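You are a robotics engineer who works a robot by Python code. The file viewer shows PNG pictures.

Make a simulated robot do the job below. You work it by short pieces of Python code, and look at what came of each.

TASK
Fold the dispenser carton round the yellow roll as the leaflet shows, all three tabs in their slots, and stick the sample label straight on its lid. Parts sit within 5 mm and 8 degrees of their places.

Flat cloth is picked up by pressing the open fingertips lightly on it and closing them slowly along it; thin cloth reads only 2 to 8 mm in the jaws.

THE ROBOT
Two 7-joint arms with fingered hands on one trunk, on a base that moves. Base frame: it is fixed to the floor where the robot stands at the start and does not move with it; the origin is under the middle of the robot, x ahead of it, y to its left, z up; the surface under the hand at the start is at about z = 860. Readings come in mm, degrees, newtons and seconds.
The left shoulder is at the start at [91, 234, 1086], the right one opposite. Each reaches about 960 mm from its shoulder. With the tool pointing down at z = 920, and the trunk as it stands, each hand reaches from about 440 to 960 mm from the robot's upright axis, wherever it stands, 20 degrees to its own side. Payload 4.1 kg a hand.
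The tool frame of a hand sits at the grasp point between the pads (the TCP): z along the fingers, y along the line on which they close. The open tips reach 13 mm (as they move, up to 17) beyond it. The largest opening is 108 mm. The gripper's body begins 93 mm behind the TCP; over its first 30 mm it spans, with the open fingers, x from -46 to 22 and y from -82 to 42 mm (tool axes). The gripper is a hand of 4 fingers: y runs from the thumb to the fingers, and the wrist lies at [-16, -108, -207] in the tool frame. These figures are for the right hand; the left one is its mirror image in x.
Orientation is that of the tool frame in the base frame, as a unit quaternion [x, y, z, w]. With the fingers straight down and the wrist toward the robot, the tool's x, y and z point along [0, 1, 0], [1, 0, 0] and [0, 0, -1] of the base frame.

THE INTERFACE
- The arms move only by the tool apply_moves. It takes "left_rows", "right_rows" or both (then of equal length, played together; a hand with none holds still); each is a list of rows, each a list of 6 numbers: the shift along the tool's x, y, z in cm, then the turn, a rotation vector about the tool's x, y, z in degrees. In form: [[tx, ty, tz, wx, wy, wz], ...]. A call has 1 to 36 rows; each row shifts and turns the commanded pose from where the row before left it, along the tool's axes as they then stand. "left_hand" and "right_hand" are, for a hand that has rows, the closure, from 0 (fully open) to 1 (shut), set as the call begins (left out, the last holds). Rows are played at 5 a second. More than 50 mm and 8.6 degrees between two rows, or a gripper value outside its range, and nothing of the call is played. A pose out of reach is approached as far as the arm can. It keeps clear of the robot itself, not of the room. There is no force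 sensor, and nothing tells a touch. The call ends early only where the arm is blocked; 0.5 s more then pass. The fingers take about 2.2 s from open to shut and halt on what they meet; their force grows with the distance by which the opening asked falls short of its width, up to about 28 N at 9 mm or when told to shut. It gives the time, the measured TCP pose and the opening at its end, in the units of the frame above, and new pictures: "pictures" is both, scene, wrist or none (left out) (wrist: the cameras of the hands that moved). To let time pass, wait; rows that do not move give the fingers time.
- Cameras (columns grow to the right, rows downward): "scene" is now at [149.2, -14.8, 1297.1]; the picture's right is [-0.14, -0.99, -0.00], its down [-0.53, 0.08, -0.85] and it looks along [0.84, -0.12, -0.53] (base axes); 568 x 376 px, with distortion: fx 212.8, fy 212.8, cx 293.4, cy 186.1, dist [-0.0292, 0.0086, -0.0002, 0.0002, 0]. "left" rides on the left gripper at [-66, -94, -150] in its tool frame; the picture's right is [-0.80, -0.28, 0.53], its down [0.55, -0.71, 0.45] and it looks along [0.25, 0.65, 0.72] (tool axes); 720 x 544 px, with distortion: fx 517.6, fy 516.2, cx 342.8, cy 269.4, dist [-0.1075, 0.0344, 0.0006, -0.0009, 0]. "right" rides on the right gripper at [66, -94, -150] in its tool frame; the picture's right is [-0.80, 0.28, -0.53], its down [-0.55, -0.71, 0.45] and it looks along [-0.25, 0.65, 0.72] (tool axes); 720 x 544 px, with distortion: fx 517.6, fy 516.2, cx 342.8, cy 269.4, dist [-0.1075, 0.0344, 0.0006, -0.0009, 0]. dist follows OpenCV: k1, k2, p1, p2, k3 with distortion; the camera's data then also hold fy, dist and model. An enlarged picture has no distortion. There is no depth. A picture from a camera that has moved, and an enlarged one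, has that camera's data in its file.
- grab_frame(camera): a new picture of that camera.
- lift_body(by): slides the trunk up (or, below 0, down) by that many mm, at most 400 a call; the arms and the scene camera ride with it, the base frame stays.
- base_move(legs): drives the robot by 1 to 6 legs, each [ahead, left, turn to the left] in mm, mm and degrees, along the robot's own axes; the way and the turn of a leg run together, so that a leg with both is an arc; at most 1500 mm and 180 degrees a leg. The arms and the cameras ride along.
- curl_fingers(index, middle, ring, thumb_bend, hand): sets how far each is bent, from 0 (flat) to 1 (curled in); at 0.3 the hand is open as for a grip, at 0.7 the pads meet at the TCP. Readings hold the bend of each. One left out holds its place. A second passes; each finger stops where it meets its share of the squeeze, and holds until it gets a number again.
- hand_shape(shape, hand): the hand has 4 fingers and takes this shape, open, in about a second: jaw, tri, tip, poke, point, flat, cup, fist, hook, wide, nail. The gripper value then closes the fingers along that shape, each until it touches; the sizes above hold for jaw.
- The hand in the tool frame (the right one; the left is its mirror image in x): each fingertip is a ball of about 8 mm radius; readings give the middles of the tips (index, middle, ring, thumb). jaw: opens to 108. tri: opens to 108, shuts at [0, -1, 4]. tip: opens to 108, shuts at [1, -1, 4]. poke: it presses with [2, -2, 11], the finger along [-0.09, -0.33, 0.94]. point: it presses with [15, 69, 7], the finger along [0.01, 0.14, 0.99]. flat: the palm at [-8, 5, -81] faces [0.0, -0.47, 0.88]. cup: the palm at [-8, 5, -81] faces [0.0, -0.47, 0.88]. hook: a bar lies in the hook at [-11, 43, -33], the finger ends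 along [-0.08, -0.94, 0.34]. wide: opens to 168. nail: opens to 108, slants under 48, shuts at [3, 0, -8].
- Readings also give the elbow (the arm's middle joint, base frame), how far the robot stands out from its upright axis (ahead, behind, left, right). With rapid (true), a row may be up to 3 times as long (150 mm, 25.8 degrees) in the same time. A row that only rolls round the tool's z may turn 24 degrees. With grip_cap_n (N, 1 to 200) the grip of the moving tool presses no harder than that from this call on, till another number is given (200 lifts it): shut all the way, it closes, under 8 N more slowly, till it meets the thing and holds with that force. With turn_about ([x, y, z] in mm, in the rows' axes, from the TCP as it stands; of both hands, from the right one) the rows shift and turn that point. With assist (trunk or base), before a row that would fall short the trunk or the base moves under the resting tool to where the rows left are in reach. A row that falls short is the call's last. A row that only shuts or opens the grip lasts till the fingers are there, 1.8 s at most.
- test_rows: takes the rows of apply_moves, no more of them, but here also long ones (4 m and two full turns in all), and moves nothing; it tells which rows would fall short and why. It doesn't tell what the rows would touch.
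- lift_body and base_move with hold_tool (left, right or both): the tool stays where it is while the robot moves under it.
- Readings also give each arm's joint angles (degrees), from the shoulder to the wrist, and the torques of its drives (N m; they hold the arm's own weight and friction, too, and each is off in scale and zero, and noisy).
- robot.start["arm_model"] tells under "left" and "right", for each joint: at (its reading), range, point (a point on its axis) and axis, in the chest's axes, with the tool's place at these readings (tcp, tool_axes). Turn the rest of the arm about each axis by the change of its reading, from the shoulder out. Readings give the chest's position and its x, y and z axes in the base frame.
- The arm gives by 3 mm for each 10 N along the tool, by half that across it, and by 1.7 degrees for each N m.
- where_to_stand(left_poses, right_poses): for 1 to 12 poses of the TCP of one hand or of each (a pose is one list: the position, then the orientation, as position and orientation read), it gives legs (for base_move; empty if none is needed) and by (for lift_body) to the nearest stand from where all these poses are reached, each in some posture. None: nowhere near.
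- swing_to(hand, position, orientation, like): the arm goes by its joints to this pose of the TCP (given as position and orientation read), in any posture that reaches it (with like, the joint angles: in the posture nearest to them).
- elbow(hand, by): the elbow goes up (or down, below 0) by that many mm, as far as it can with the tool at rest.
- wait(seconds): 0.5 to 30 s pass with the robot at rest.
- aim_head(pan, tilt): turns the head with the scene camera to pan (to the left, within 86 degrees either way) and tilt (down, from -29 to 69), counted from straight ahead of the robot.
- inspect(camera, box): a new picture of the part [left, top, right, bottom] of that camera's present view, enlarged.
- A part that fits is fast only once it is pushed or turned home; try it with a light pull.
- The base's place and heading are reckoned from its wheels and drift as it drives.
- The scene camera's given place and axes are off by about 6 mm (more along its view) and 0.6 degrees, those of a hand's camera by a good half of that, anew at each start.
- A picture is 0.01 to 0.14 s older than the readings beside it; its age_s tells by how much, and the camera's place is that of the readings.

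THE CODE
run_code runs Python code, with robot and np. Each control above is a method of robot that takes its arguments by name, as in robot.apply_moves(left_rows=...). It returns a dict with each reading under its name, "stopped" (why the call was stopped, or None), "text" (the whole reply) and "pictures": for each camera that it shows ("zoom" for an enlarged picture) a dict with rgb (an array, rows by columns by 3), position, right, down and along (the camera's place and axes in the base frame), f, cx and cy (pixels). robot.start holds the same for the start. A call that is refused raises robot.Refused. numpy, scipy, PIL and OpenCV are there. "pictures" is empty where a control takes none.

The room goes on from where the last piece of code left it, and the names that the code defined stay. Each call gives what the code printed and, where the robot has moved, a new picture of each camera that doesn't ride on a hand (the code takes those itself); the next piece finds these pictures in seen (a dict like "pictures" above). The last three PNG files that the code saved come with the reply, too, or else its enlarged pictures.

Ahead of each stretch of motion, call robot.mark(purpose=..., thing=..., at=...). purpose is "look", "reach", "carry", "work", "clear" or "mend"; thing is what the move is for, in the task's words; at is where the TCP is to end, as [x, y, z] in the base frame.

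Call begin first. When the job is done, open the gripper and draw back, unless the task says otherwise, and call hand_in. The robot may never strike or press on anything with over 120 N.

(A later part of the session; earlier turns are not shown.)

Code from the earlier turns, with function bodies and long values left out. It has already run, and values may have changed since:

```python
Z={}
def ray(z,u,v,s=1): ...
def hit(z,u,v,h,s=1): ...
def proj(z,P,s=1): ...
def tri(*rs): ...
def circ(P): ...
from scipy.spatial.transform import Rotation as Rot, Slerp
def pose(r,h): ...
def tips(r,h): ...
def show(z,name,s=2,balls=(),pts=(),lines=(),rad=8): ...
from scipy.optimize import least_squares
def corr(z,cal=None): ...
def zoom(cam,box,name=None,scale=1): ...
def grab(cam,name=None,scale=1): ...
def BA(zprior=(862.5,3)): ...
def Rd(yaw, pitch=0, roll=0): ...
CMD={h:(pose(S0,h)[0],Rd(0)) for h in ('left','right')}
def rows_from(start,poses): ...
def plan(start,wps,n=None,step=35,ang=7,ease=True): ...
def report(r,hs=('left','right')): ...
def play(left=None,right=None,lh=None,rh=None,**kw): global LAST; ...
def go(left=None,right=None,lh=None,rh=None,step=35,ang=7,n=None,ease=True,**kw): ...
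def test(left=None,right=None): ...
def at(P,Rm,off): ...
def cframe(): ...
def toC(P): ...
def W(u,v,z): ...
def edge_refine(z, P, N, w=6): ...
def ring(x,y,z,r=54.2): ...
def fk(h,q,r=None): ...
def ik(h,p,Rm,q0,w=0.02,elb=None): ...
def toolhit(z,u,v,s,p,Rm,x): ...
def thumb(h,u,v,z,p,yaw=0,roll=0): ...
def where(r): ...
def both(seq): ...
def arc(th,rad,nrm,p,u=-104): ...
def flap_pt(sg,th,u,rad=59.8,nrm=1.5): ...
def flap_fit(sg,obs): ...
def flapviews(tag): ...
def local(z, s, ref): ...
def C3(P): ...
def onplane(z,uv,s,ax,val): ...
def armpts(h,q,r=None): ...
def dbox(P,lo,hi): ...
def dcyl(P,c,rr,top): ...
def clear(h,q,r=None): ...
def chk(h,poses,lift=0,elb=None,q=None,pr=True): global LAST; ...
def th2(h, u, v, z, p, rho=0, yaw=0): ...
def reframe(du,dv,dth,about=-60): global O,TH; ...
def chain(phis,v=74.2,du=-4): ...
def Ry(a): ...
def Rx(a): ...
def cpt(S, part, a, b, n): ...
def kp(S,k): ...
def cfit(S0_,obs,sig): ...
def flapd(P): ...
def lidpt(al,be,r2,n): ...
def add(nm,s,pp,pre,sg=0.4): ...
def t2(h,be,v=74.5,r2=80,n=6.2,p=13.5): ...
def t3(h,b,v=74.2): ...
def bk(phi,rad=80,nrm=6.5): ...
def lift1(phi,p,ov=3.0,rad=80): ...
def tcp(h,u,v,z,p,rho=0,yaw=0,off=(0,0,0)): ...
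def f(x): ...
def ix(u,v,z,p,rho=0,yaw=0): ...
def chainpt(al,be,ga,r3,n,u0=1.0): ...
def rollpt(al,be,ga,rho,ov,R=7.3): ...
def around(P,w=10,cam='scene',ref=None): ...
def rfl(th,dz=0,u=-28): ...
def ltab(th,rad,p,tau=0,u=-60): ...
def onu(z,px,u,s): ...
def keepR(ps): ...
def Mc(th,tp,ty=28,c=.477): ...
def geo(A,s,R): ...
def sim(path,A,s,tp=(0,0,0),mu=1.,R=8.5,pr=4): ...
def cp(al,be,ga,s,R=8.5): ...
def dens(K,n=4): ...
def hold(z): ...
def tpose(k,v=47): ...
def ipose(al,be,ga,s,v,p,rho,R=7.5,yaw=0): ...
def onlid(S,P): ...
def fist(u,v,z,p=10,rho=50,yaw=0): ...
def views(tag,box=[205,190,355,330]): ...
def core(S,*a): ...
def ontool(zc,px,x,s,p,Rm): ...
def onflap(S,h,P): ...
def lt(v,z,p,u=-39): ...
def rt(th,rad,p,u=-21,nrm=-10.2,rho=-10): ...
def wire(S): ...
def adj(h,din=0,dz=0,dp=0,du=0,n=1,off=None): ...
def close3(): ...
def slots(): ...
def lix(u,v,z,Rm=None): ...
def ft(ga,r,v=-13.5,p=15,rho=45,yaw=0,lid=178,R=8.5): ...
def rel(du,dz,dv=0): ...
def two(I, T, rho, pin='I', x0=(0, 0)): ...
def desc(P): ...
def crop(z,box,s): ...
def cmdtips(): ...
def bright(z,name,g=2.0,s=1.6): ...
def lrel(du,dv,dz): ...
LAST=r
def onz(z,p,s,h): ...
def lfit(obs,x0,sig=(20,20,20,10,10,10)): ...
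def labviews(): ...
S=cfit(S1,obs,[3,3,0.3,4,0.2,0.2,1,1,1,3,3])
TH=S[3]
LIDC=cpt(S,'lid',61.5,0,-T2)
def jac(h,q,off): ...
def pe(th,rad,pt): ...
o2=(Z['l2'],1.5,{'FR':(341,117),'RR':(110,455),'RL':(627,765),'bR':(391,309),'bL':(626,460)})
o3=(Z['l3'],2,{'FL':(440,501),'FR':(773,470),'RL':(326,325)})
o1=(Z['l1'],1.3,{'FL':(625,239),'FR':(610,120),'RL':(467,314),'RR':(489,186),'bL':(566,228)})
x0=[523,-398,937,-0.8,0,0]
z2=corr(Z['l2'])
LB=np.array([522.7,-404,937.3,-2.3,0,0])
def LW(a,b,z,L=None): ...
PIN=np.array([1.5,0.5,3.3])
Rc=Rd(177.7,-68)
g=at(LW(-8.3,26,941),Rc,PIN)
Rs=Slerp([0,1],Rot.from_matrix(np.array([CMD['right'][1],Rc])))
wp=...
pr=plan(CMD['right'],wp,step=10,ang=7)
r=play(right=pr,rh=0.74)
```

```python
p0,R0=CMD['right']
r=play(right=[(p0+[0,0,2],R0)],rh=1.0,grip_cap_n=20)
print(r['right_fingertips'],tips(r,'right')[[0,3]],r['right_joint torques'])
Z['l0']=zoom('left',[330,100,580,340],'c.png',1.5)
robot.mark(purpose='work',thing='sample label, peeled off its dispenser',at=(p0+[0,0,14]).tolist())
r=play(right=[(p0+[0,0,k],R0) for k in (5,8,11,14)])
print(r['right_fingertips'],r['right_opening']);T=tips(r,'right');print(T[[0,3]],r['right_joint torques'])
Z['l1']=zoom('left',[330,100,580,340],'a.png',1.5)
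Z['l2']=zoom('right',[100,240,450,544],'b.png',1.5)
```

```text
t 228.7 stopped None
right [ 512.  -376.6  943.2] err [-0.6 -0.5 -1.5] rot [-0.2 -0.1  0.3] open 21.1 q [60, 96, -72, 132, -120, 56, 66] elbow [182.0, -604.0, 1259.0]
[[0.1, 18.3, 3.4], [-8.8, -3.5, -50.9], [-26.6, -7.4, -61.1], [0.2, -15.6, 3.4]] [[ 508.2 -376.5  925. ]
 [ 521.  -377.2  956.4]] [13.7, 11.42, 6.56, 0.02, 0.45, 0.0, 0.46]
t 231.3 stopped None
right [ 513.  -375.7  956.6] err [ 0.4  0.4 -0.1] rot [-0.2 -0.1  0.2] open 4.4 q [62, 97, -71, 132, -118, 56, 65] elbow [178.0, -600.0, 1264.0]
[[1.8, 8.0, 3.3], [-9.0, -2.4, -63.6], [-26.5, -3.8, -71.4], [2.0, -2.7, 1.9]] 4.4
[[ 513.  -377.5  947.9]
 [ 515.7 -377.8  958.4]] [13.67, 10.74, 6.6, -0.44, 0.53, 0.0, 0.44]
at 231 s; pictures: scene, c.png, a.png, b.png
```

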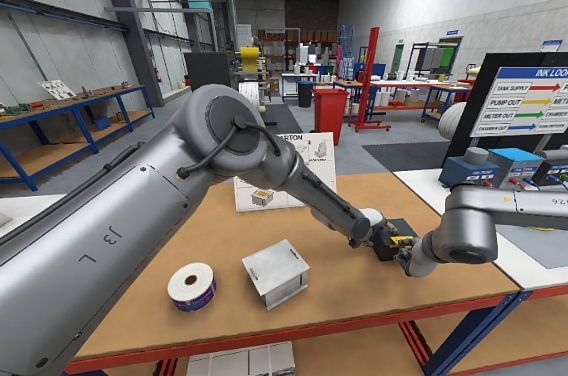

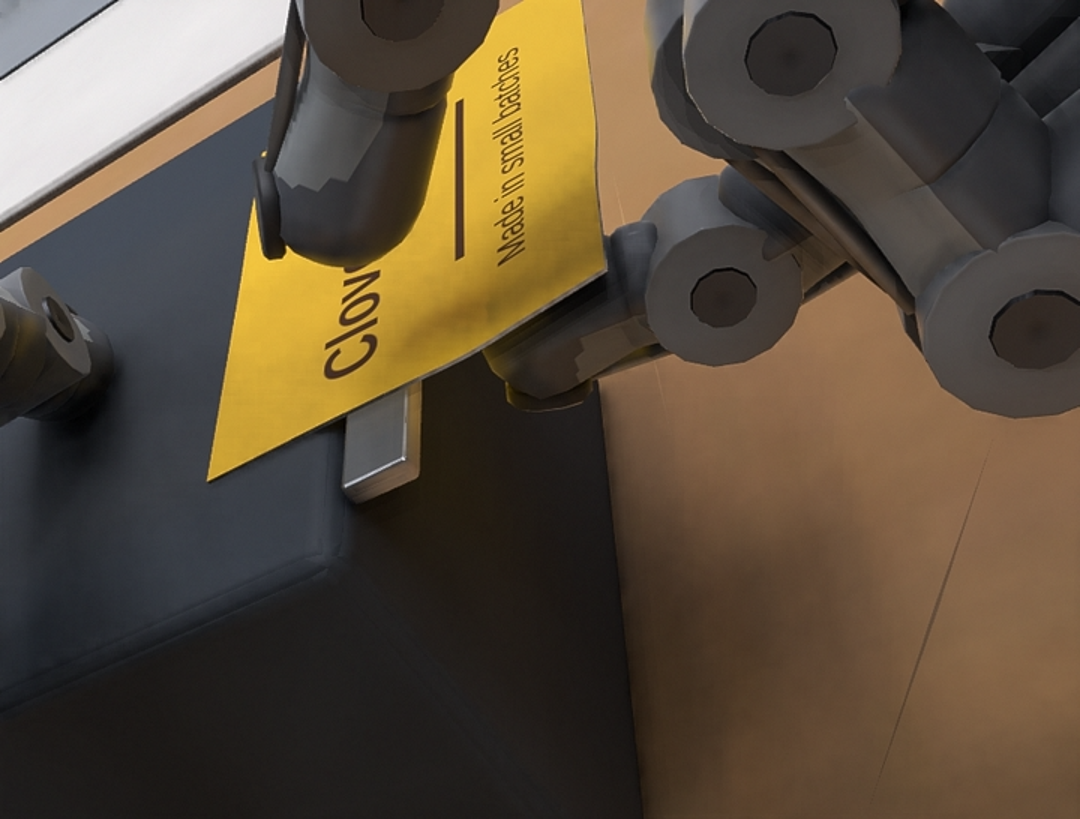

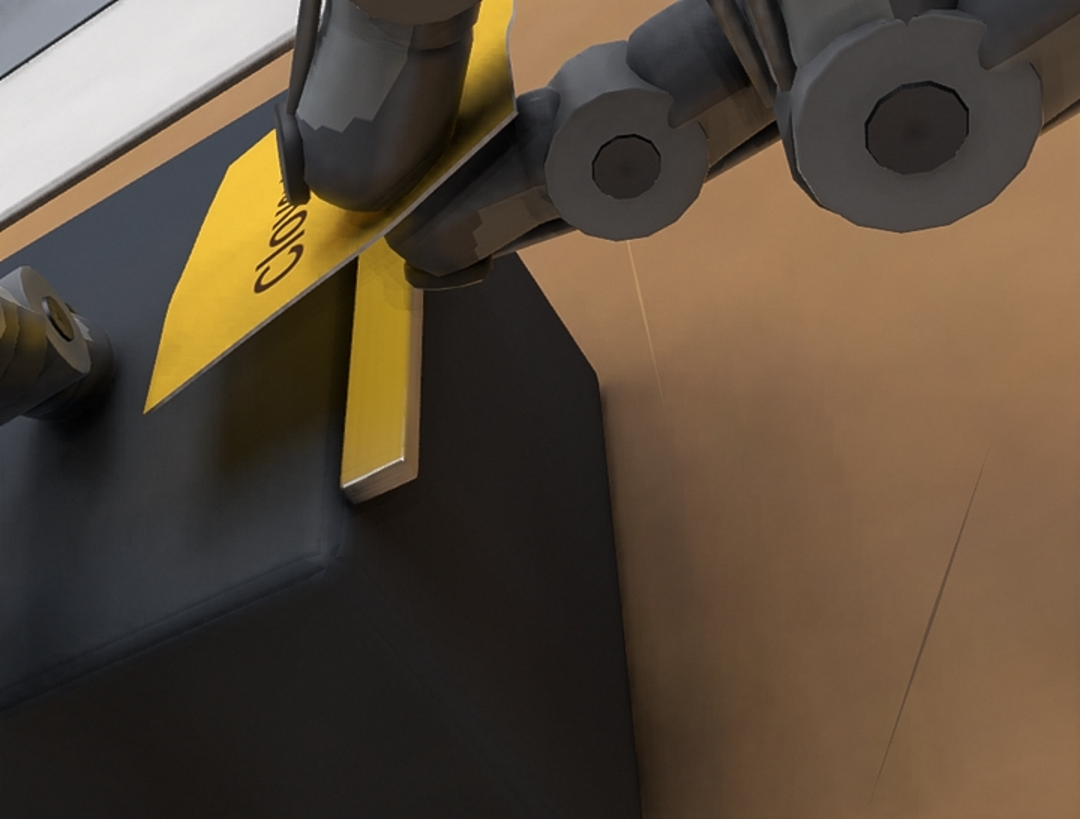

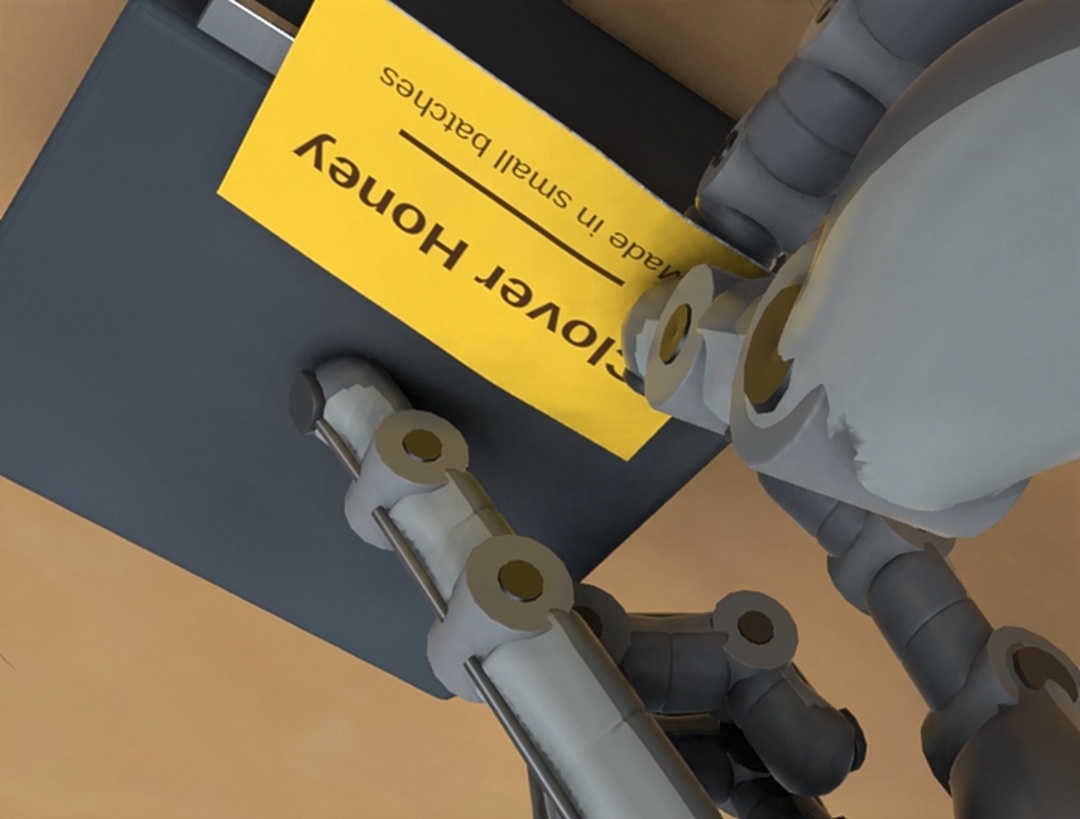

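```python
p0,R0=CMD['right']
wp=[(p0+[-3,0,12],R0),(p0+[-12,0,26],R0)]
robot.mark(purpose='carry',thing='sample label',at=wp[-1][0].tolist())
r=go(right=wp,n=5)
print(r['right_fingertips'],r['right_opening']);T=tips(r,'right');print(T[[0,3]],r['right_joint torques'])
Z['l1']=zoom('left',[300,0,580,240],'a.png',1.5)
Z['l2']=zoom('right',[100,240,450,544],'b.png',1.5)
Z['l3']=zoom('scene',[370,210,445,267],'c.png',2)
```

```text
t 232.6 stopped None
right [ 500.3 -375.6  981.9] err [-0.3  0.5 -0.8] rot [-0.2 -0.1  0.2] open 4.4 q [63, 100, -69, 134, -113, 57, 63] elbow [157.0, -604.0, 1277.0]
[[1.8, 8.0, 3.3], [-9.0, -2.4, -63.6], [-26.5, -3.8, -71.4], [2.0, -2.7, 1.9]] 4.4
[[ 500.3 -377.4  973.2]
 [ 503.  -377.7  983.7]] [12.37, 10.1, 6.59, -0.57, 0.45, -0.02, 0.38]
at 233 s; pictures: scene, a.png, b.png, c.png
```

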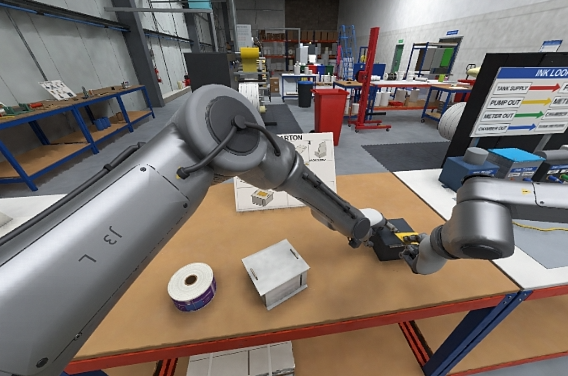

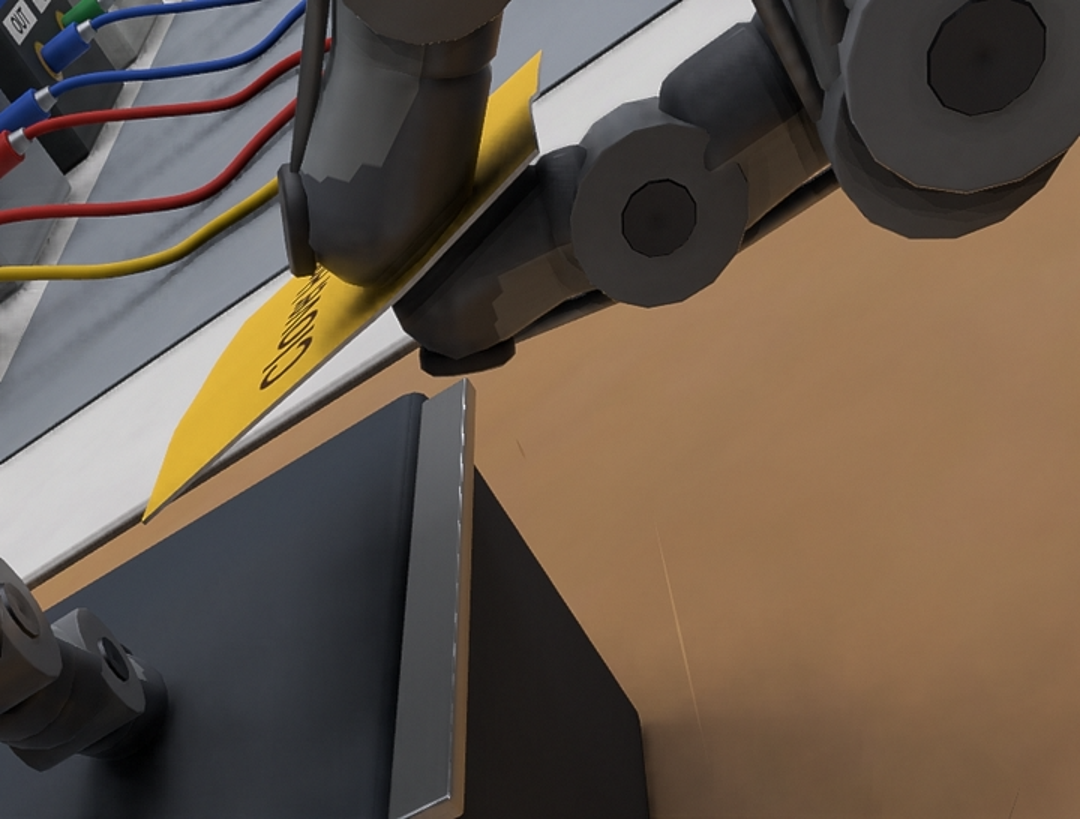

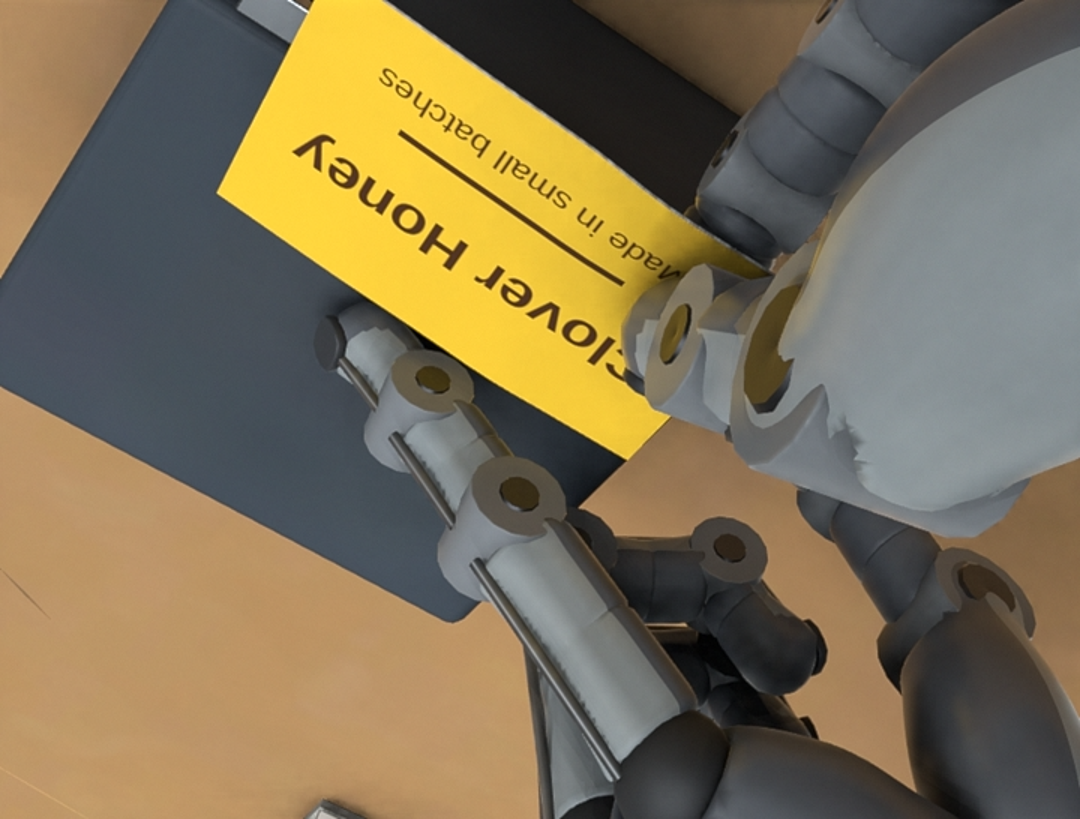

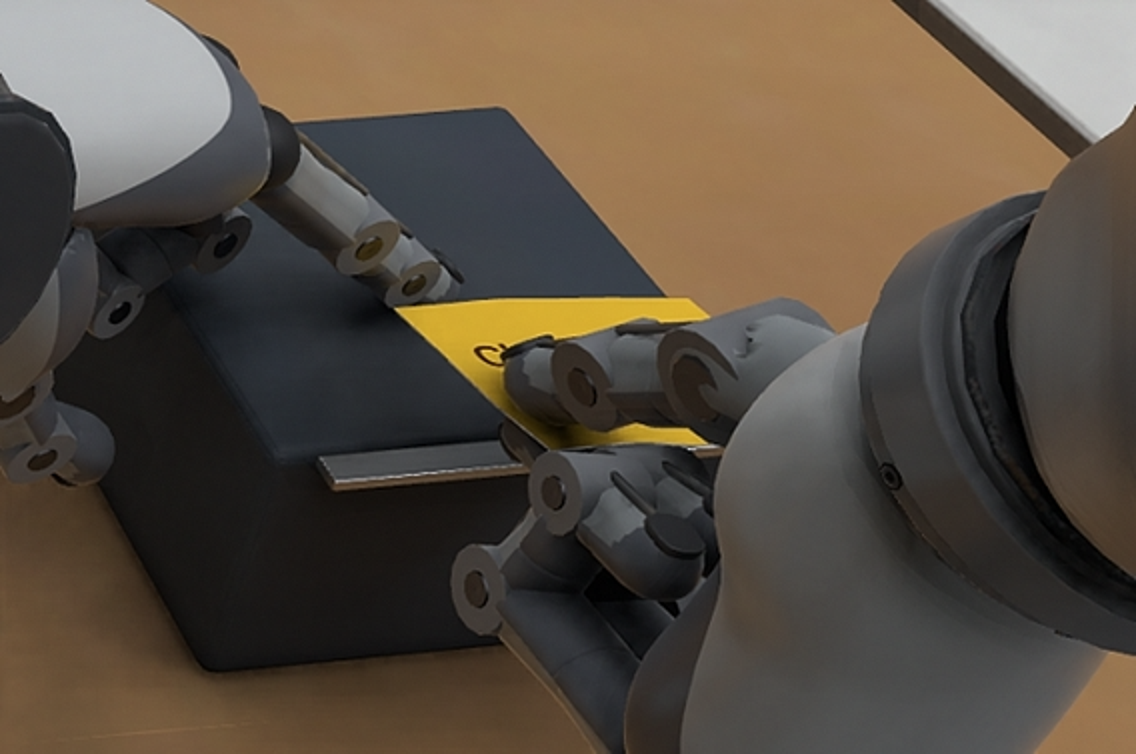

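```python
Z['l2']=zoom('right',[130,190,430,440],'b.png',1.6)
z1,z2,z3=corr(Z['l1']),corr(Z['l2']),corr(Z['l3'])
```

```text
at 233 s; pictures: b.png
```

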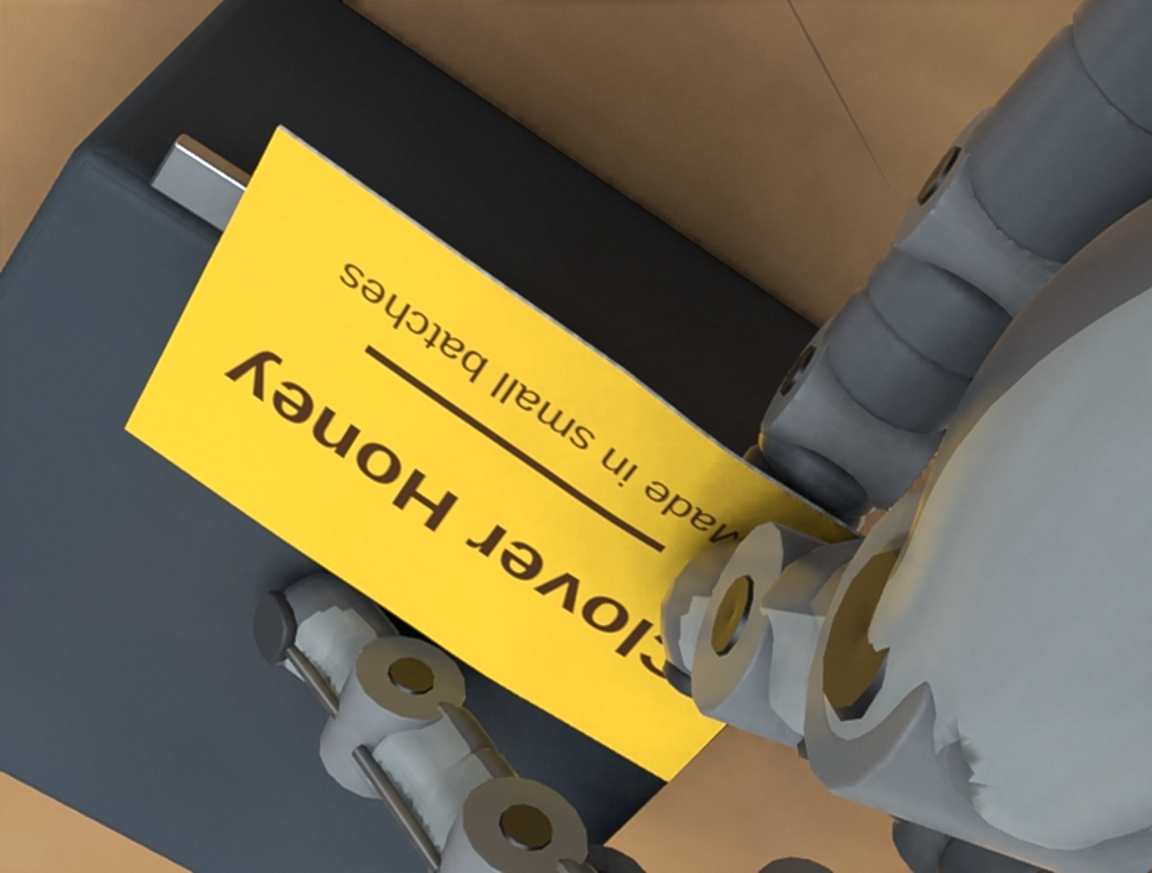

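```python
C={'RL':[(z1,(144,522),1.5),(z2,(668,783),1.6),(z3,(394,307),2)],'RR':[(z2,(124,428),1.6),(z3,(688,297),2)],
'RRb':[(z1,(251,315),1.5),(z2,(124,428),1.6),(z3,(688,297),2)],'FR':[(z1,(542,50),1.5),(z2,(279,125),1.6)],'Rk':[(z1,(177,428),1.5),(z2,(500,681),1.6),(z3,(500,298),2)]}
p,Rm=pose(LAST,'right');HC={}
for k,o in C.items():
    P,e=tri(*[ray(z,*px,s) for z,px,s in o]);HC[k]=P;print(k,P,e,'tool',Rm.T@(P-p))
print(np.linalg.norm(HC['RL']-HC['RR']),np.linalg.norm(HC['FR']-HC['RR']))
o2=(Z['l2'],1.6,{'FR':(279,125),'RR':(124,428),'bR':(368,350),'bL':(663,548)})
lfit([o2,(Z['l3'],2,{'RR':(688,297)}),(Z['l1'],1.5,{'FR':(542,50)})],[510,-400,970,0,10,0],(20,20,20,10,30,30))
```

```text
RL [ 536.8 -365.8  975.1] [0.8, 1.4, 0.9] tool [-11.2  -7.3  36. ]
RR [ 537.7 -440.5  965.8] [1.2, 1.2] tool [63.4 -0.4 42.9]
RRb [ 538.5 -440.7  965.2] [0.6, 1.5, 1.0] tool [63.6 -0.2 44. ]
FR [ 489.8 -442.7  970.7] [1.6, 1.6] tool [67.5 13.  -3.1]
Rk [ 536.7 -390.   974. ] [1.3, 1.7, 1.7] tool [13.  -6.7 37.2]
75.26614095140921 48.13944207584459
label [ 513.2 -404.1  972.3    1.8    6.6    7.5] rms mm 0.96
at 233 s; pictures: none, as the robot has not moved
```

```python
p,Rm=pose(LAST,'right');toolP={k:Rm.T@(v-p) for k,v in HC.items()}
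toolP['RR']=(toolP['RR']+toolP['RRb'])/2
def labframe(tp):
    ex=tp['RR']-tp['FR'];ex/=np.linalg.norm(ex);ey=tp['RL']-tp['RR'];ey-=ex*(ey@ex);ey/=np.linalg.norm(ey)
    return tp['RR']-25*ex,np.stack([ex,ey,np.cross(ex,ey)],1)
Et,Ft=labframe(toolP)
def place(u,v,z,phi,tilt=0,yaw=0):
    Rw=Rot.from_euler('ZXY',[TH+yaw,phi,tilt],degrees=True).as_matrix()@Ft.T
    return at(W(u,v,z),Rw,Et)
RH={'tip':((1.8,8,3.3),8),'nail':((2,15,6),2),'DIP':((2,12,-17),9.5),'DIPr':((11,12,-17),8),'PIP':((3,18,-44),10),'PIPr':((12,18,-44),9),'mPIP':((-10,22,-38),10),'rPIP':((-28,22,-41),10),'pinch':((1.9,2.6,2.6),0),'thumb':((2,-2.7,1.9),0),'tIP':((0,-24,-16),0),'tMCP':((0,-42,-45),0),'cam':((66,-94,-150),0),'wrist':((-16,-108,-207),0)}
for phi in (17,):
    P=place(-61.1,-39,925.5,phi)
    for k,(x,rad) in RH.items(): Q=P[0]+P[1]@np.array(x,float);print(k,toC(Q),round(Q[2]-rad-925,1))
hovR=place(-61.1,-39,940,17)
Rl2=Rd(-135,18);TLh=np.array([-0.3,-13.2,1.8])
hovLft=at(W(-45,-20,965),Rl2,TLh);prsL=at(W(-61,-25,933.5),Rl2,TLh)
for k,x in {'idx':(-12,66,3),'idxPIP':(-12,45,-38),'idxMCP':(-10,33,-83),'tIP':(0,-38,-20),'tMCP':(0,-50,-55),'mPIP':(10,23,-38),'rPIP':(28,23,-41),'cam':(-66,-94,-150),'wrist':(16,-108,-207)}.items():
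    Q=prsL[0]+Rl2@np.array(x,float);print('L',k,toC(Q),round(Q[2]-925,1))
pL,RL=CMD['left']
wl=[(pL+[2,4,22],RL),(pL+[12,40,62],RL),(np.array([595,-160,990.]),Rd(-105,17)),hovLft]
wr=[(CMD['right'][0]+[-10,15,6],CMD['right'][1]),(np.array([480,-200,992.]),Slerp([0,1],Rot.from_matrix(np.array([CMD['right'][1],hovR[1]])))(0.5).as_matrix()),(hovR[0]+W(-8,-12,16)-W(0,0,0),hovR[1]),hovR]
pl=plan(CMD['left'],wl,step=30,ang=6);pr=plan(CMD['right'],wr,step=30,ang=6);print(len(pl),len(pr))
test(left=pl+[prsL]);test(right=pr+[P])
```

```text
tip [-71.8  24.3] 7.2
nail [-71.1  25.4] 5.8
DIP [-92.4  25.4] 7.6
DIPr [-93.1  16.6] 7.5
PIP [-120.    26.4] 9.0
PIPr [-120.7   17.5] 8.4
mPIP [-114.2   39.7] 5.8
rPIP [-115.6   57.5] 9.9
pinch [-71.   23.1] 20.4
thumb [-70.2  22. ] 25.6
tIP [-81.4  20.3] 51.1
tMCP [-104.2   17.7] 76.3
cam [-196.   -54.2] 143.4
wrist [-240.1   25. ] 187.4
L idx [-135.8  -41.4] 31.8
L idxPIP [-105.4  -29.6] 64.3
L idxMCP [-81.  -22.3] 103.4
L tIP [-32.6 -14.4] 21.6
L tMCP [-11.9  -6.3] 51.1
L mPIP [-77.9 -42.6] 57.5
L rPIP [-70.6 -59. ] 60.4
L cam [30.8 80.9] 127.9
L wrist [89.2 15.6] 177.8
16 16
every row is in reach
left fingertips at the last pose, as now bent (base frame): [[469.0, -96.0, 965.0], [551.0, -48.0, 986.0], [568.0, -56.0, 993.0], [539.0, -47.0, 933.0]]
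right hand would fall short: row 13, 15, 16 (row 13: the arm would meet the other arm; short by 24.0 mm and 2.0 degrees; another posture of the arm reaches the last pose; with assist the robot looks for a place from which the rows are in reach)
right fingertips at the last pose, as now bent (base frame): [[507.0, -6.0, 940.0], [448.0, -21.0, 970.0], [435.0, -8.0, 977.0], [509.0, -8.0, 951.0]]
at 233 s; pictures: scene
```

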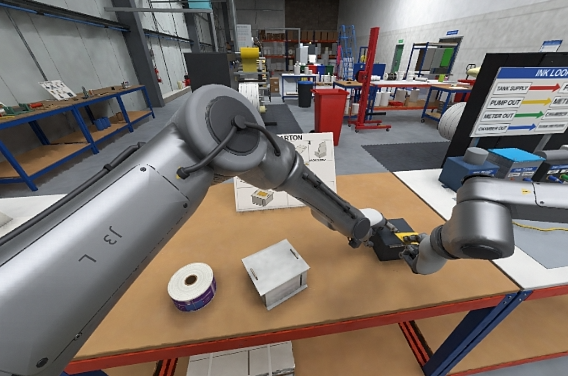

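```python
Rl2=Rd(-112,18);hovLft=at(W(18,-5,968),Rl2,TLh);prsL=at(W(-61,-25,933.5),Rl2,TLh)
hovR=place(-61.1,-39,941,14)
wl=[(pL+[2,6,24],RL),(pL+[18,45,62],RL),(np.array([612,-150,990.]),Rd(-95,17)),hovLft]
wr=[(CMD['right'][0]+[-12,15,3],CMD['right'][1]),(np.array([476,-200,985.]),Slerp([0,1],Rot.from_matrix(np.array([CMD['right'][1],hovR[1]])))(0.5).as_matrix()),(hovR[0]+W(-10,-22,10)-W(0,0,0),hovR[1]),hovR]
pl=plan(CMD['left'],wl,step=30,ang=6);pr=[CMD['right']]*6+plan(CMD['right'],wr,step=28,ang=6);pl=pl+[pl[-1]]*(len(pr)-len(pl));print(len(pl),len(pr))
test(left=pl,right=pr)
LPts=[(-12,70,0),(-12,45,-38),(0,-13,2),(0,-38,-20),(0,-50,-55),(-66,-94,-150),(-25,0,-100),(16,-108,-207)]
RPts=[toolP['RL'],toolP['RR'],toolP['FR'],(0,0,0),(0,-42,-45),(-28,22,-41),(-40,0,-100),(66,-94,-150),(-16,-108,-207)]
print([round(min(np.linalg.norm(a[0]+a[1]@np.array(x,float)-b[0]-b[1]@np.array(y,float)) for x in LPts for y in RPts)) for a,b in zip(pl,pr)])
print([round(min((b[0]+b[1]@np.array(y,float))[2] for y in RPts)) for b in pr])
```

```text
23 23
every row is in reach
left fingertips at the last pose, as now bent (base frame): [[558.0, -69.0, 999.0], [615.0, 7.0, 1020.0], [633.0, 7.0, 1027.0], [603.0, 4.0, 968.0]]
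right fingertips at the last pose, as now bent (base frame): [[507.0, -6.0, 952.0], [447.0, -19.0, 981.0], [434.0, -5.0, 988.0], [509.0, -7.0, 963.0]]
[29, 36, 49, 58, 70, 90, 112, 126, 134, 139, 139, 136, 129, 120, 108, 82, 59, 42, 37, 47, 46, 48, 57]
[967, 967, 967, 967, 967, 967, 969, 969, 969, 969, 968, 968, 967, 966, 966, 964, 963, 960, 958, 955, 952, 948, 941]
at 233 s; pictures: scene
```

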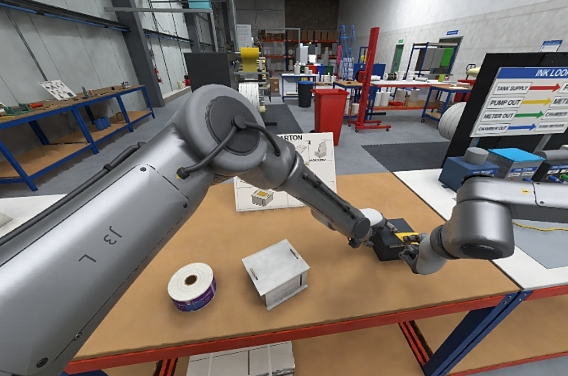

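```python
hovLft=at(W(28,-5,968),Rl2,TLh)
wl=[(pL+[2,6,24],RL),(pL+[18,45,62],RL),(np.array([618,-150,990.]),Rd(-95,17)),hovLft]
pl=plan(CMD['left'],wl,step=30,ang=6);pl=pl+[pl[-1]]*(len(pr)-len(pl))
robot.mark(purpose='carry',thing='sample label',at=hovR[0].tolist())
r=play(left=pl,right=pr)
print(r['right_fingertips'],r['right_opening'],r['left_fingertips'])
Z['l1']=grab('left','a.png',1.3)
Z['l2']=zoom('right',[20,130,460,460],'b.png',1.6)
Z['l3']=zoom('scene',[232,228,322,318],'c.png',2)
```

```text
t 238.3 stopped None
left [606.8  -3.3 974.3] err [0.6 1.5 0.5] rot [-0.   0.1 -0. ] open 67.4 q [80, 44, -70, 87, 138, -61, -67] elbow [443.0, 388.0, 1185.0]
right [505.9  -4.8 960.7] err [-0.   1.4 -0.4] rot [-0. -0.  0.] open 3.5 q [55, 34, -49, 132, -138, 98, 70] elbow [409.0, -375.0, 1022.0]
[[1.5, 8.9, 4.2], [-8.4, -2.0, -64.5], [-26.5, -3.8, -71.4], [2.0, -2.7, 1.9]] 3.5 [[-12.1, 67.4, 1.5], [9.5, -4.0, -51.0], [28.4, -7.4, -60.4], [-0.1, -13.3, 1.1]]
at 238 s; pictures: scene, a.png, b.png, c.png
```

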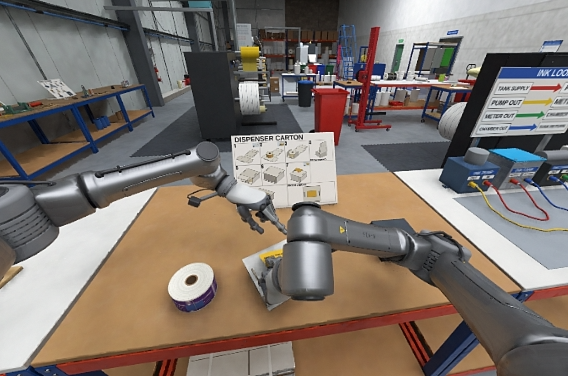

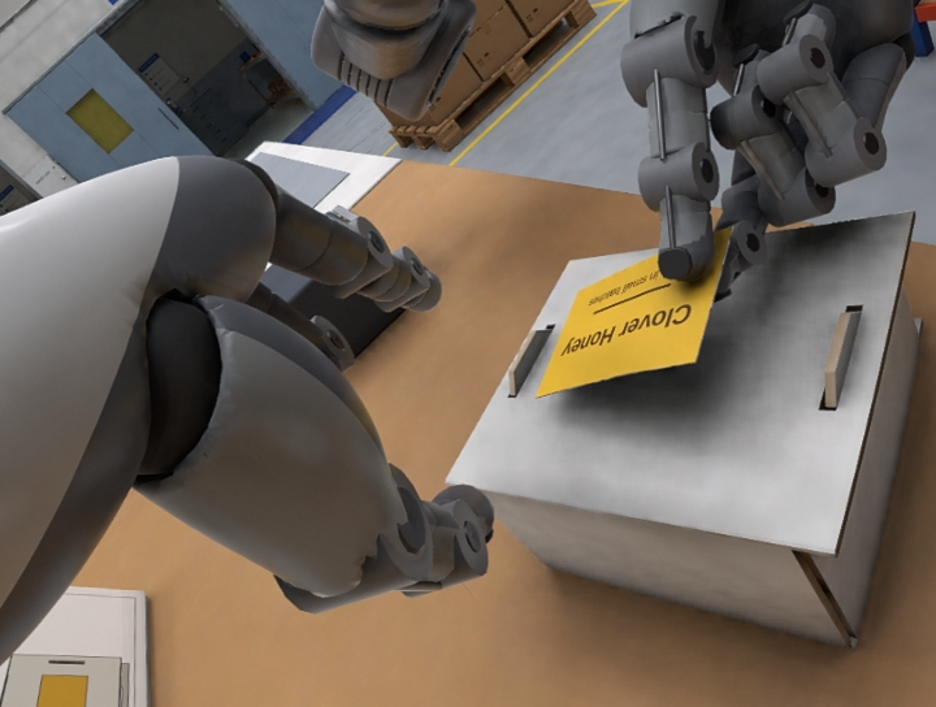

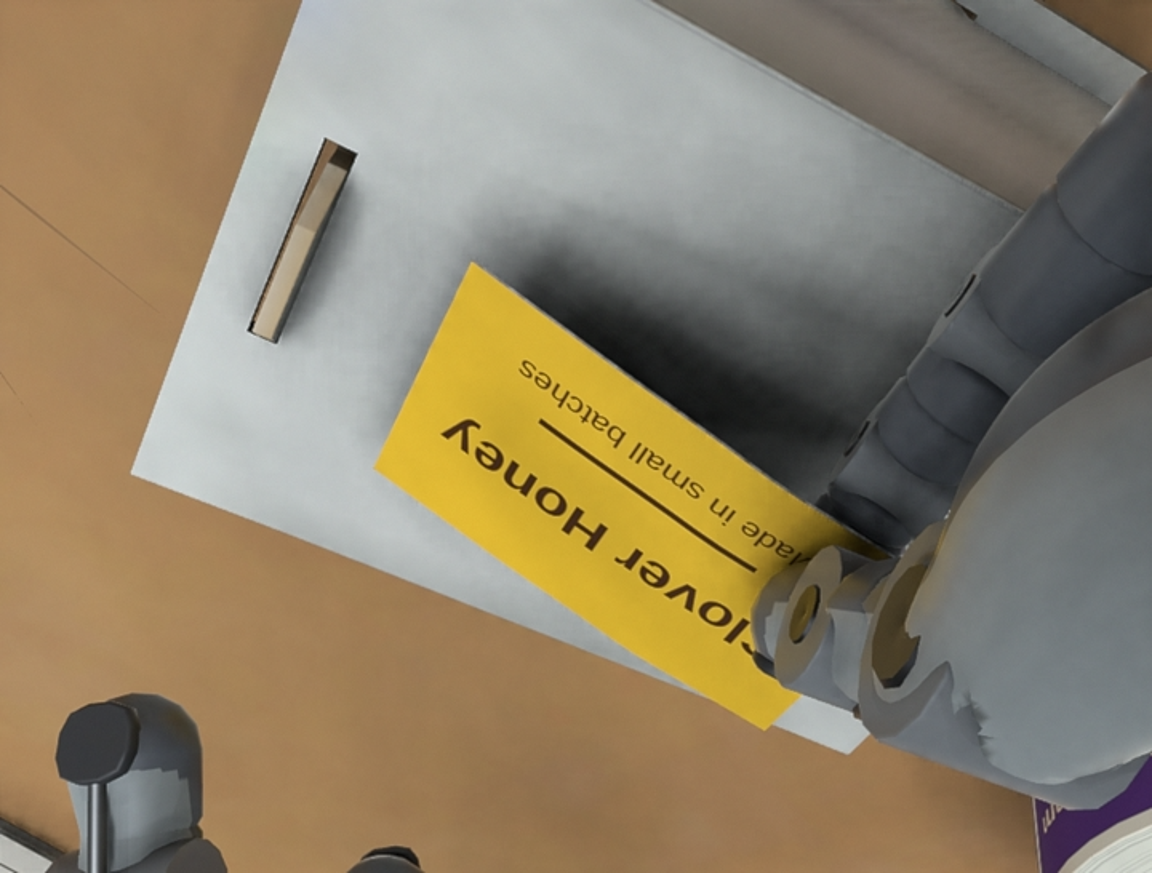

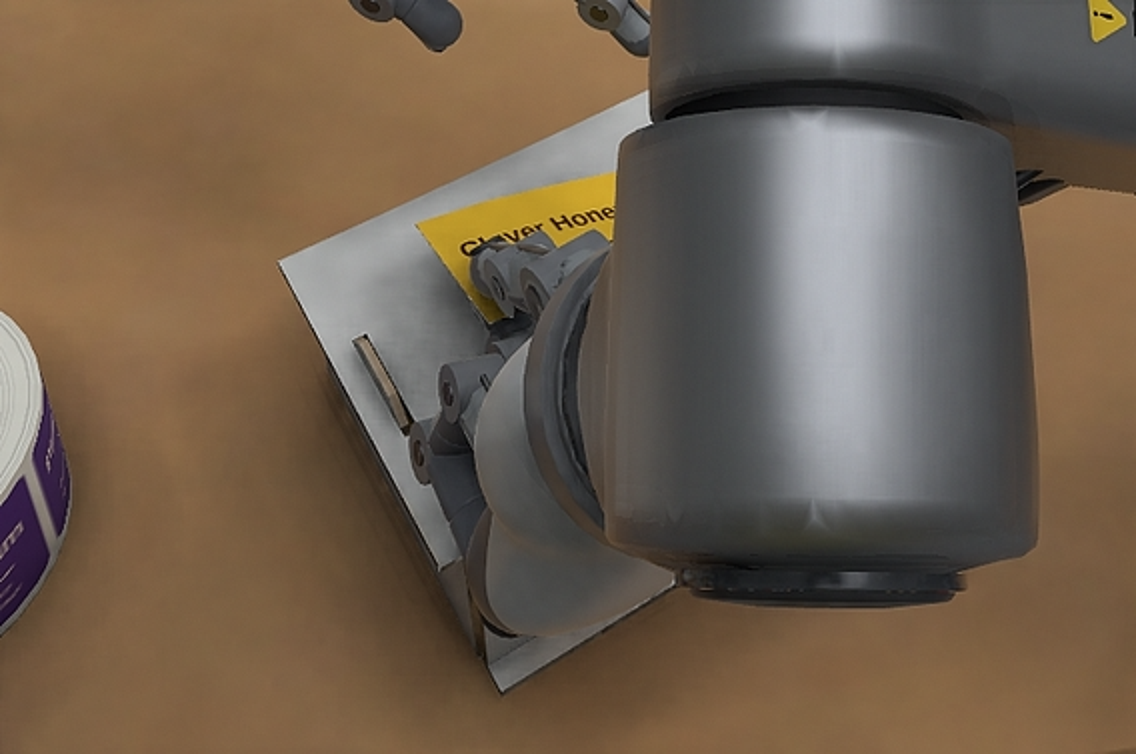

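```python
Z['l1']=zoom('left',[330,150,720,444],'a.png',1.8)
```

```text
at 238 s; pictures: a.png
```

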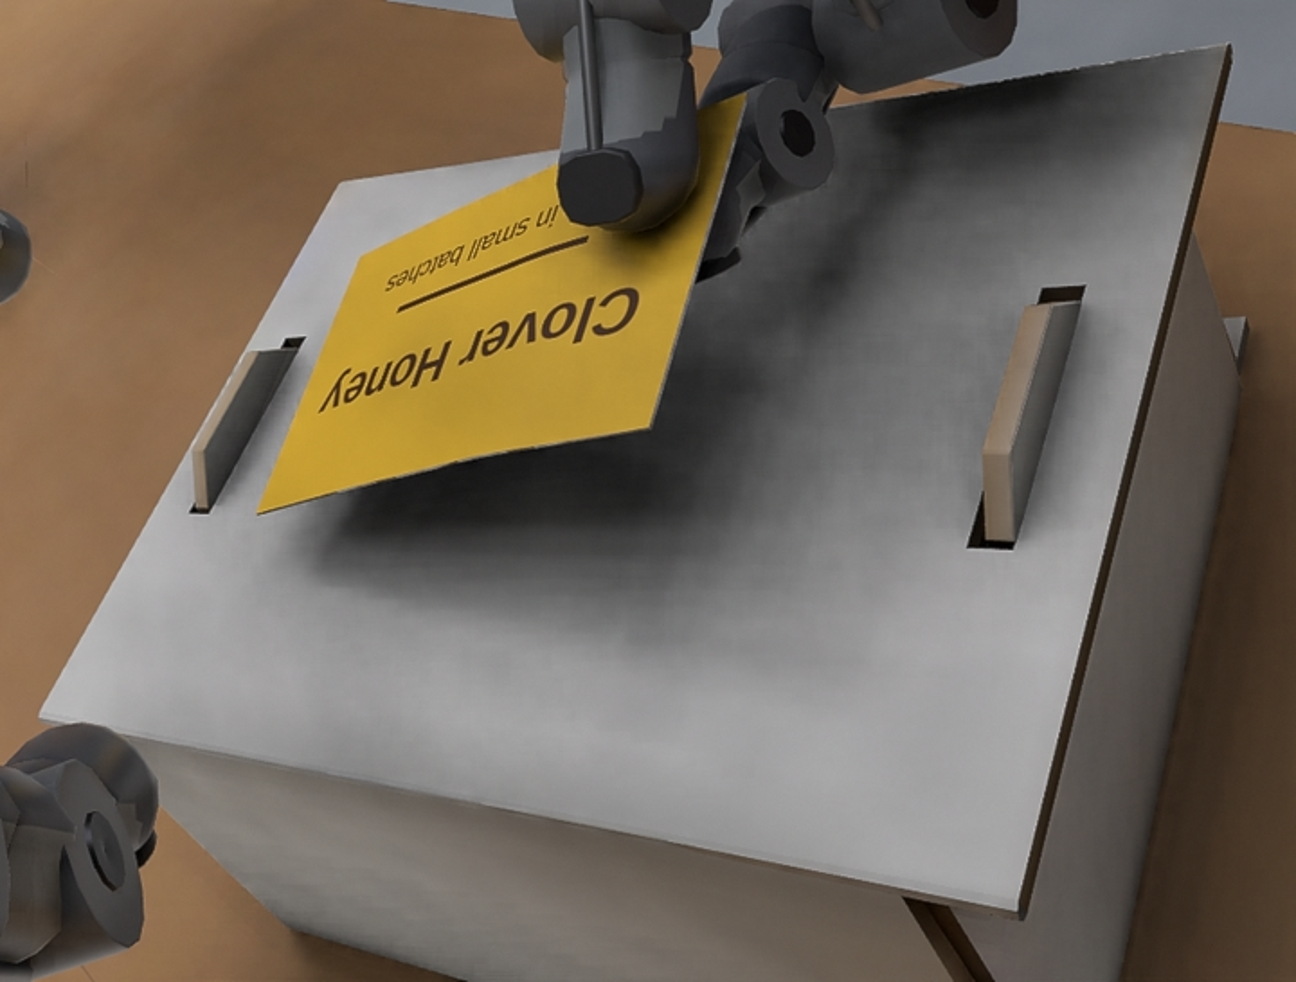

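```python
def reg(z,s,pp,sp=2.0,sr=0.3):
    z=corr(z)
    def mk(x):
        o=dict(z);Rr=Rot.from_rotvec(np.radians(x[3:])).as_matrix();o['position']=np.array(z['position'])+x[:3]
        for k in('right','down','along'):o[k]=Rr@z[k]
        return o
    def f(x):
        o=mk(x);e=[]
        for k,p in pp.items():
            P=kp(S,k);e+=list((proj(o,P,s)[0]-p)/(o['f']*s)*((P-o['position'])@o['along'])/0.35)
        return np.r_[e,x[:3]/sp,x[3:]/sr]
    r=least_squares(f,np.zeros(6),loss='soft_l1',f_scale=2);print(z['cam'],r.x,'rms',(np.sqrt(np.mean(r.fun[:-6]**2))*0.35).round(2));return mk(r.x)
z1=reg(Z['l1'],1.8,{'lidFL_o':(1227,45),'lidFR_o':(340,183),'lidNR_o':(41,711),'lidNL_o':(1019,904),'sl1_o':(1087,285),'sl2_o':(1042,288),'sl3_o':(967,547),'sl4_o':(1013,549),'sr1_o':(306,337),'sr3_o':(189,513)})
z2=reg(Z['l2'],1.6,{'lidNR_o':(131,472),'lidNL_o':(849,753),'sr1_o':(357,153),'sr2_o':(326,137),'sr3_o':(247,330),'sr4_o':(276,344)})
z3=reg(Z['l3'],2,{'lidNL_o':(277,263),'lidFL_o':(441,570),'baseFL':(502,692)})
C={'RL':[(z1,(650,427),1.8),(z2,(767,730),1.6),(z3,(415,223),2)],'RR':[(z1,(257,514),1.8),(z2,(373,467),1.6)],'FR':[(z1,(359,258),1.8),(z2,(472,262),1.6)],'FL':[(z1,(745,92),1.8),(z3,(490,324),2)],'bL':[(z1,(588,239),1.8),(z2,(756,571),1.6)],'bR':[(z1,(398,309),1.8),(z2,(540,421),1.6)]}
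p,Rm=pose(LAST,'right');HC={}
for k,o in C.items():
    P,e=tri(*[ray(z,*px,s) for z,px,s in o]);HC[k]=P;print(k,toC(P)-toC(LIDC),round(P[2]-925,1),e)
print(np.linalg.norm(HC['RL']-HC['RR']),np.linalg.norm(HC['FR']-HC['RR']))
T=tips(LAST,'right');print(toC(T[0])-toC(LIDC),T[0][2]-925)
```

```text
left [ 2.1  1.  -0.2  0.1  0.3 -0.3] rms 0.34
right [ 1.2 -0.7 -0.3  0.2 -0.2 -0.1] rms 0.23
scene [ 0.6  0.3  1.   0.1  0.1 -0.3] rms 0.28
RL [26.9 35.7] 30.3 [0.0, 0.7, 0.6]
RR [ 26.5 -37.5] 9.8 [0.0, 0.0]
FR [-23.  -38.7] 15.1 [0.4, 0.4]
FL [-22.9  34. ] 36.1 [0.0, 0.0]
bL [-5.8 16. ] 29.9 [0.2, 0.2]
bR [ -5.9 -20.4] 19.5 [0.2, 0.2]
75.97542462582078 49.82145156441022
[-9.5 26.7] 25.85954415214121
at 238 s; pictures: none, as the robot has not moved
```

```python
def land(HC,du,dv,z,phi,tilt,yaw=0):
    E,F=labframe(HC)
    Fw=Rot.from_euler('ZXY',[TH+yaw,phi,tilt],degrees=True).as_matrix();dR=Fw@F.T
    c=toC(LIDC);En=W(c[0]+du,c[1]+dv,925+z)
    return dR,E,En
dR,E,En=land(HC,0,-38.8,2.0,17,3)
pc,Rc_=CMD['right'];pa,Ra_=pose(LAST,'right')
Pl=(En+dR@(pa-E)+(pc-pa),dR@Rc_)
for k,v in HC.items(): Q=En+dR@(v-E);print(k,toC(Q)-toC(LIDC),round(Q[2]-925,1))
for k,(x,rad) in RH.items(): Q=En+dR@(pa+Ra_@np.array(x,float)+[1.2,-.7,-.3]-E);print(k,toC(Q),round(Q[2]-rad-925,1))
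print(np.degrees(Rot.from_matrix(dR).as_rotvec()),Pl[0]-pc)
hl=at(W(-52,-24,953),Rl2,TLh)
pr=plan(CMD['right'],[Pl],n=6);pl=plan(CMD['left'],[at(W(-15,-16,966),Rl2,TLh),hl],n=6)
test(left=pl+[prsL],right=pr+[Pl])
```

```text
RL [25.  34.2] 23.0
RR [ 25.  -38.4] 0.7
FR [-24.8 -39.2] 3.2
FL [-25.   33.1] 25.9
bL [-7.8 15. ] 20.3
bR [ -7.7 -21.2] 9.1
tip [-72.2  24.2] 9.0
nail [-71.1  25. ] 7.6
DIP [-92.8  25.6] 8.3
DIPr [-93.6  16.8] 8.4
PIP [-120.5   26.9] 8.1
PIPr [-121.2   18.1] 7.7
mPIP [-114.4   40.1] 4.9
rPIP [-115.8   58. ] 8.3
pinch [-71.7  23.2] 22.3
thumb [-71.2  22.2] 27.6
tIP [-83.8  21.4] 52.5
tMCP [-108.    19.8] 76.4
cam [-204.3  -49. ] 140.3
wrist [-249.7   32. ] 179.6
[ 2.5 -2.4 -0.6] [-1.6 -1.9 -9.7]
every row is in reach
left fingertips at the last pose, as now bent (base frame): [[498.0, -113.0, 958.0], [551.0, -43.0, 986.0], [569.0, -44.0, 993.0], [539.0, -46.0, 933.0]]
right fingertips at the last pose, as now bent (base frame): [[506.0, -7.0, 941.0], [443.0, -21.0, 969.0], [432.0, -7.0, 975.0], [507.0, -9.0, 953.0]]
at 238 s; pictures: scene
```

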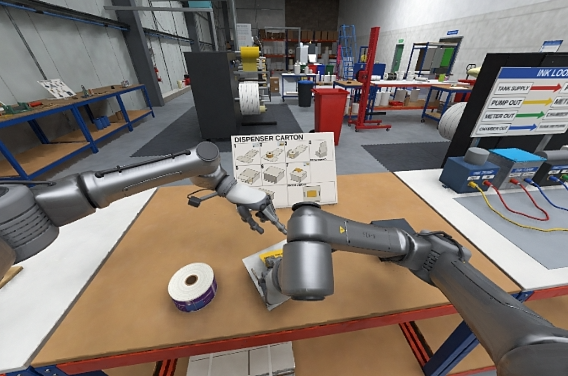

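```python
dR,E,En=land(HC,0,-38.8,2.2,14.7,3)
Pl=(En+dR@(pa-E)+(pc-pa),dR@Rc_)
pr=plan(CMD['right'],[Pl],n=6);pl=plan(CMD['left'],[at(W(-15,-16,966),Rl2,TLh),hl],n=6)
robot.mark(purpose='carry',thing='sample label',at=Pl[0].tolist())
r=play(left=pl,right=pr)
print(r['right_fingertips'],r['left_fingertips'])
Z['l1']=grab('left','a.png',1.5)
Z['l2']=zoom('right',[20,150,460,480],'b.png',1.6)
```

```text
t 239.9 stopped None
left [541.6 -52.6 958. ] err [ 0.9  1.9 -0.8] rot [ 0.1 -0.  -0.1] open 67.4 q [82, 44, -75, 101, 134, -47, -58] elbow [444.0, 388.0, 1192.0]
right [504.   -6.1 950.4] err [0.  1.1 1.4] rot [-0.5  0.2  0. ] open 1.6 q [54, 34, -51, 133, -143, 98, 70] elbow [402.0, -378.0, 1011.0]
[[1.6, 6.6, 3.4], [-8.4, -2.0, -64.5], [-26.5, -3.8, -71.4], [1.9, -4.3, 1.9]] [[-12.1, 67.4, 1.5], [9.5, -4.0, -51.0], [28.4, -7.4, -60.4], [-0.1, -13.3, 1.1]]
at 240 s; pictures: scene, a.png, b.png
```

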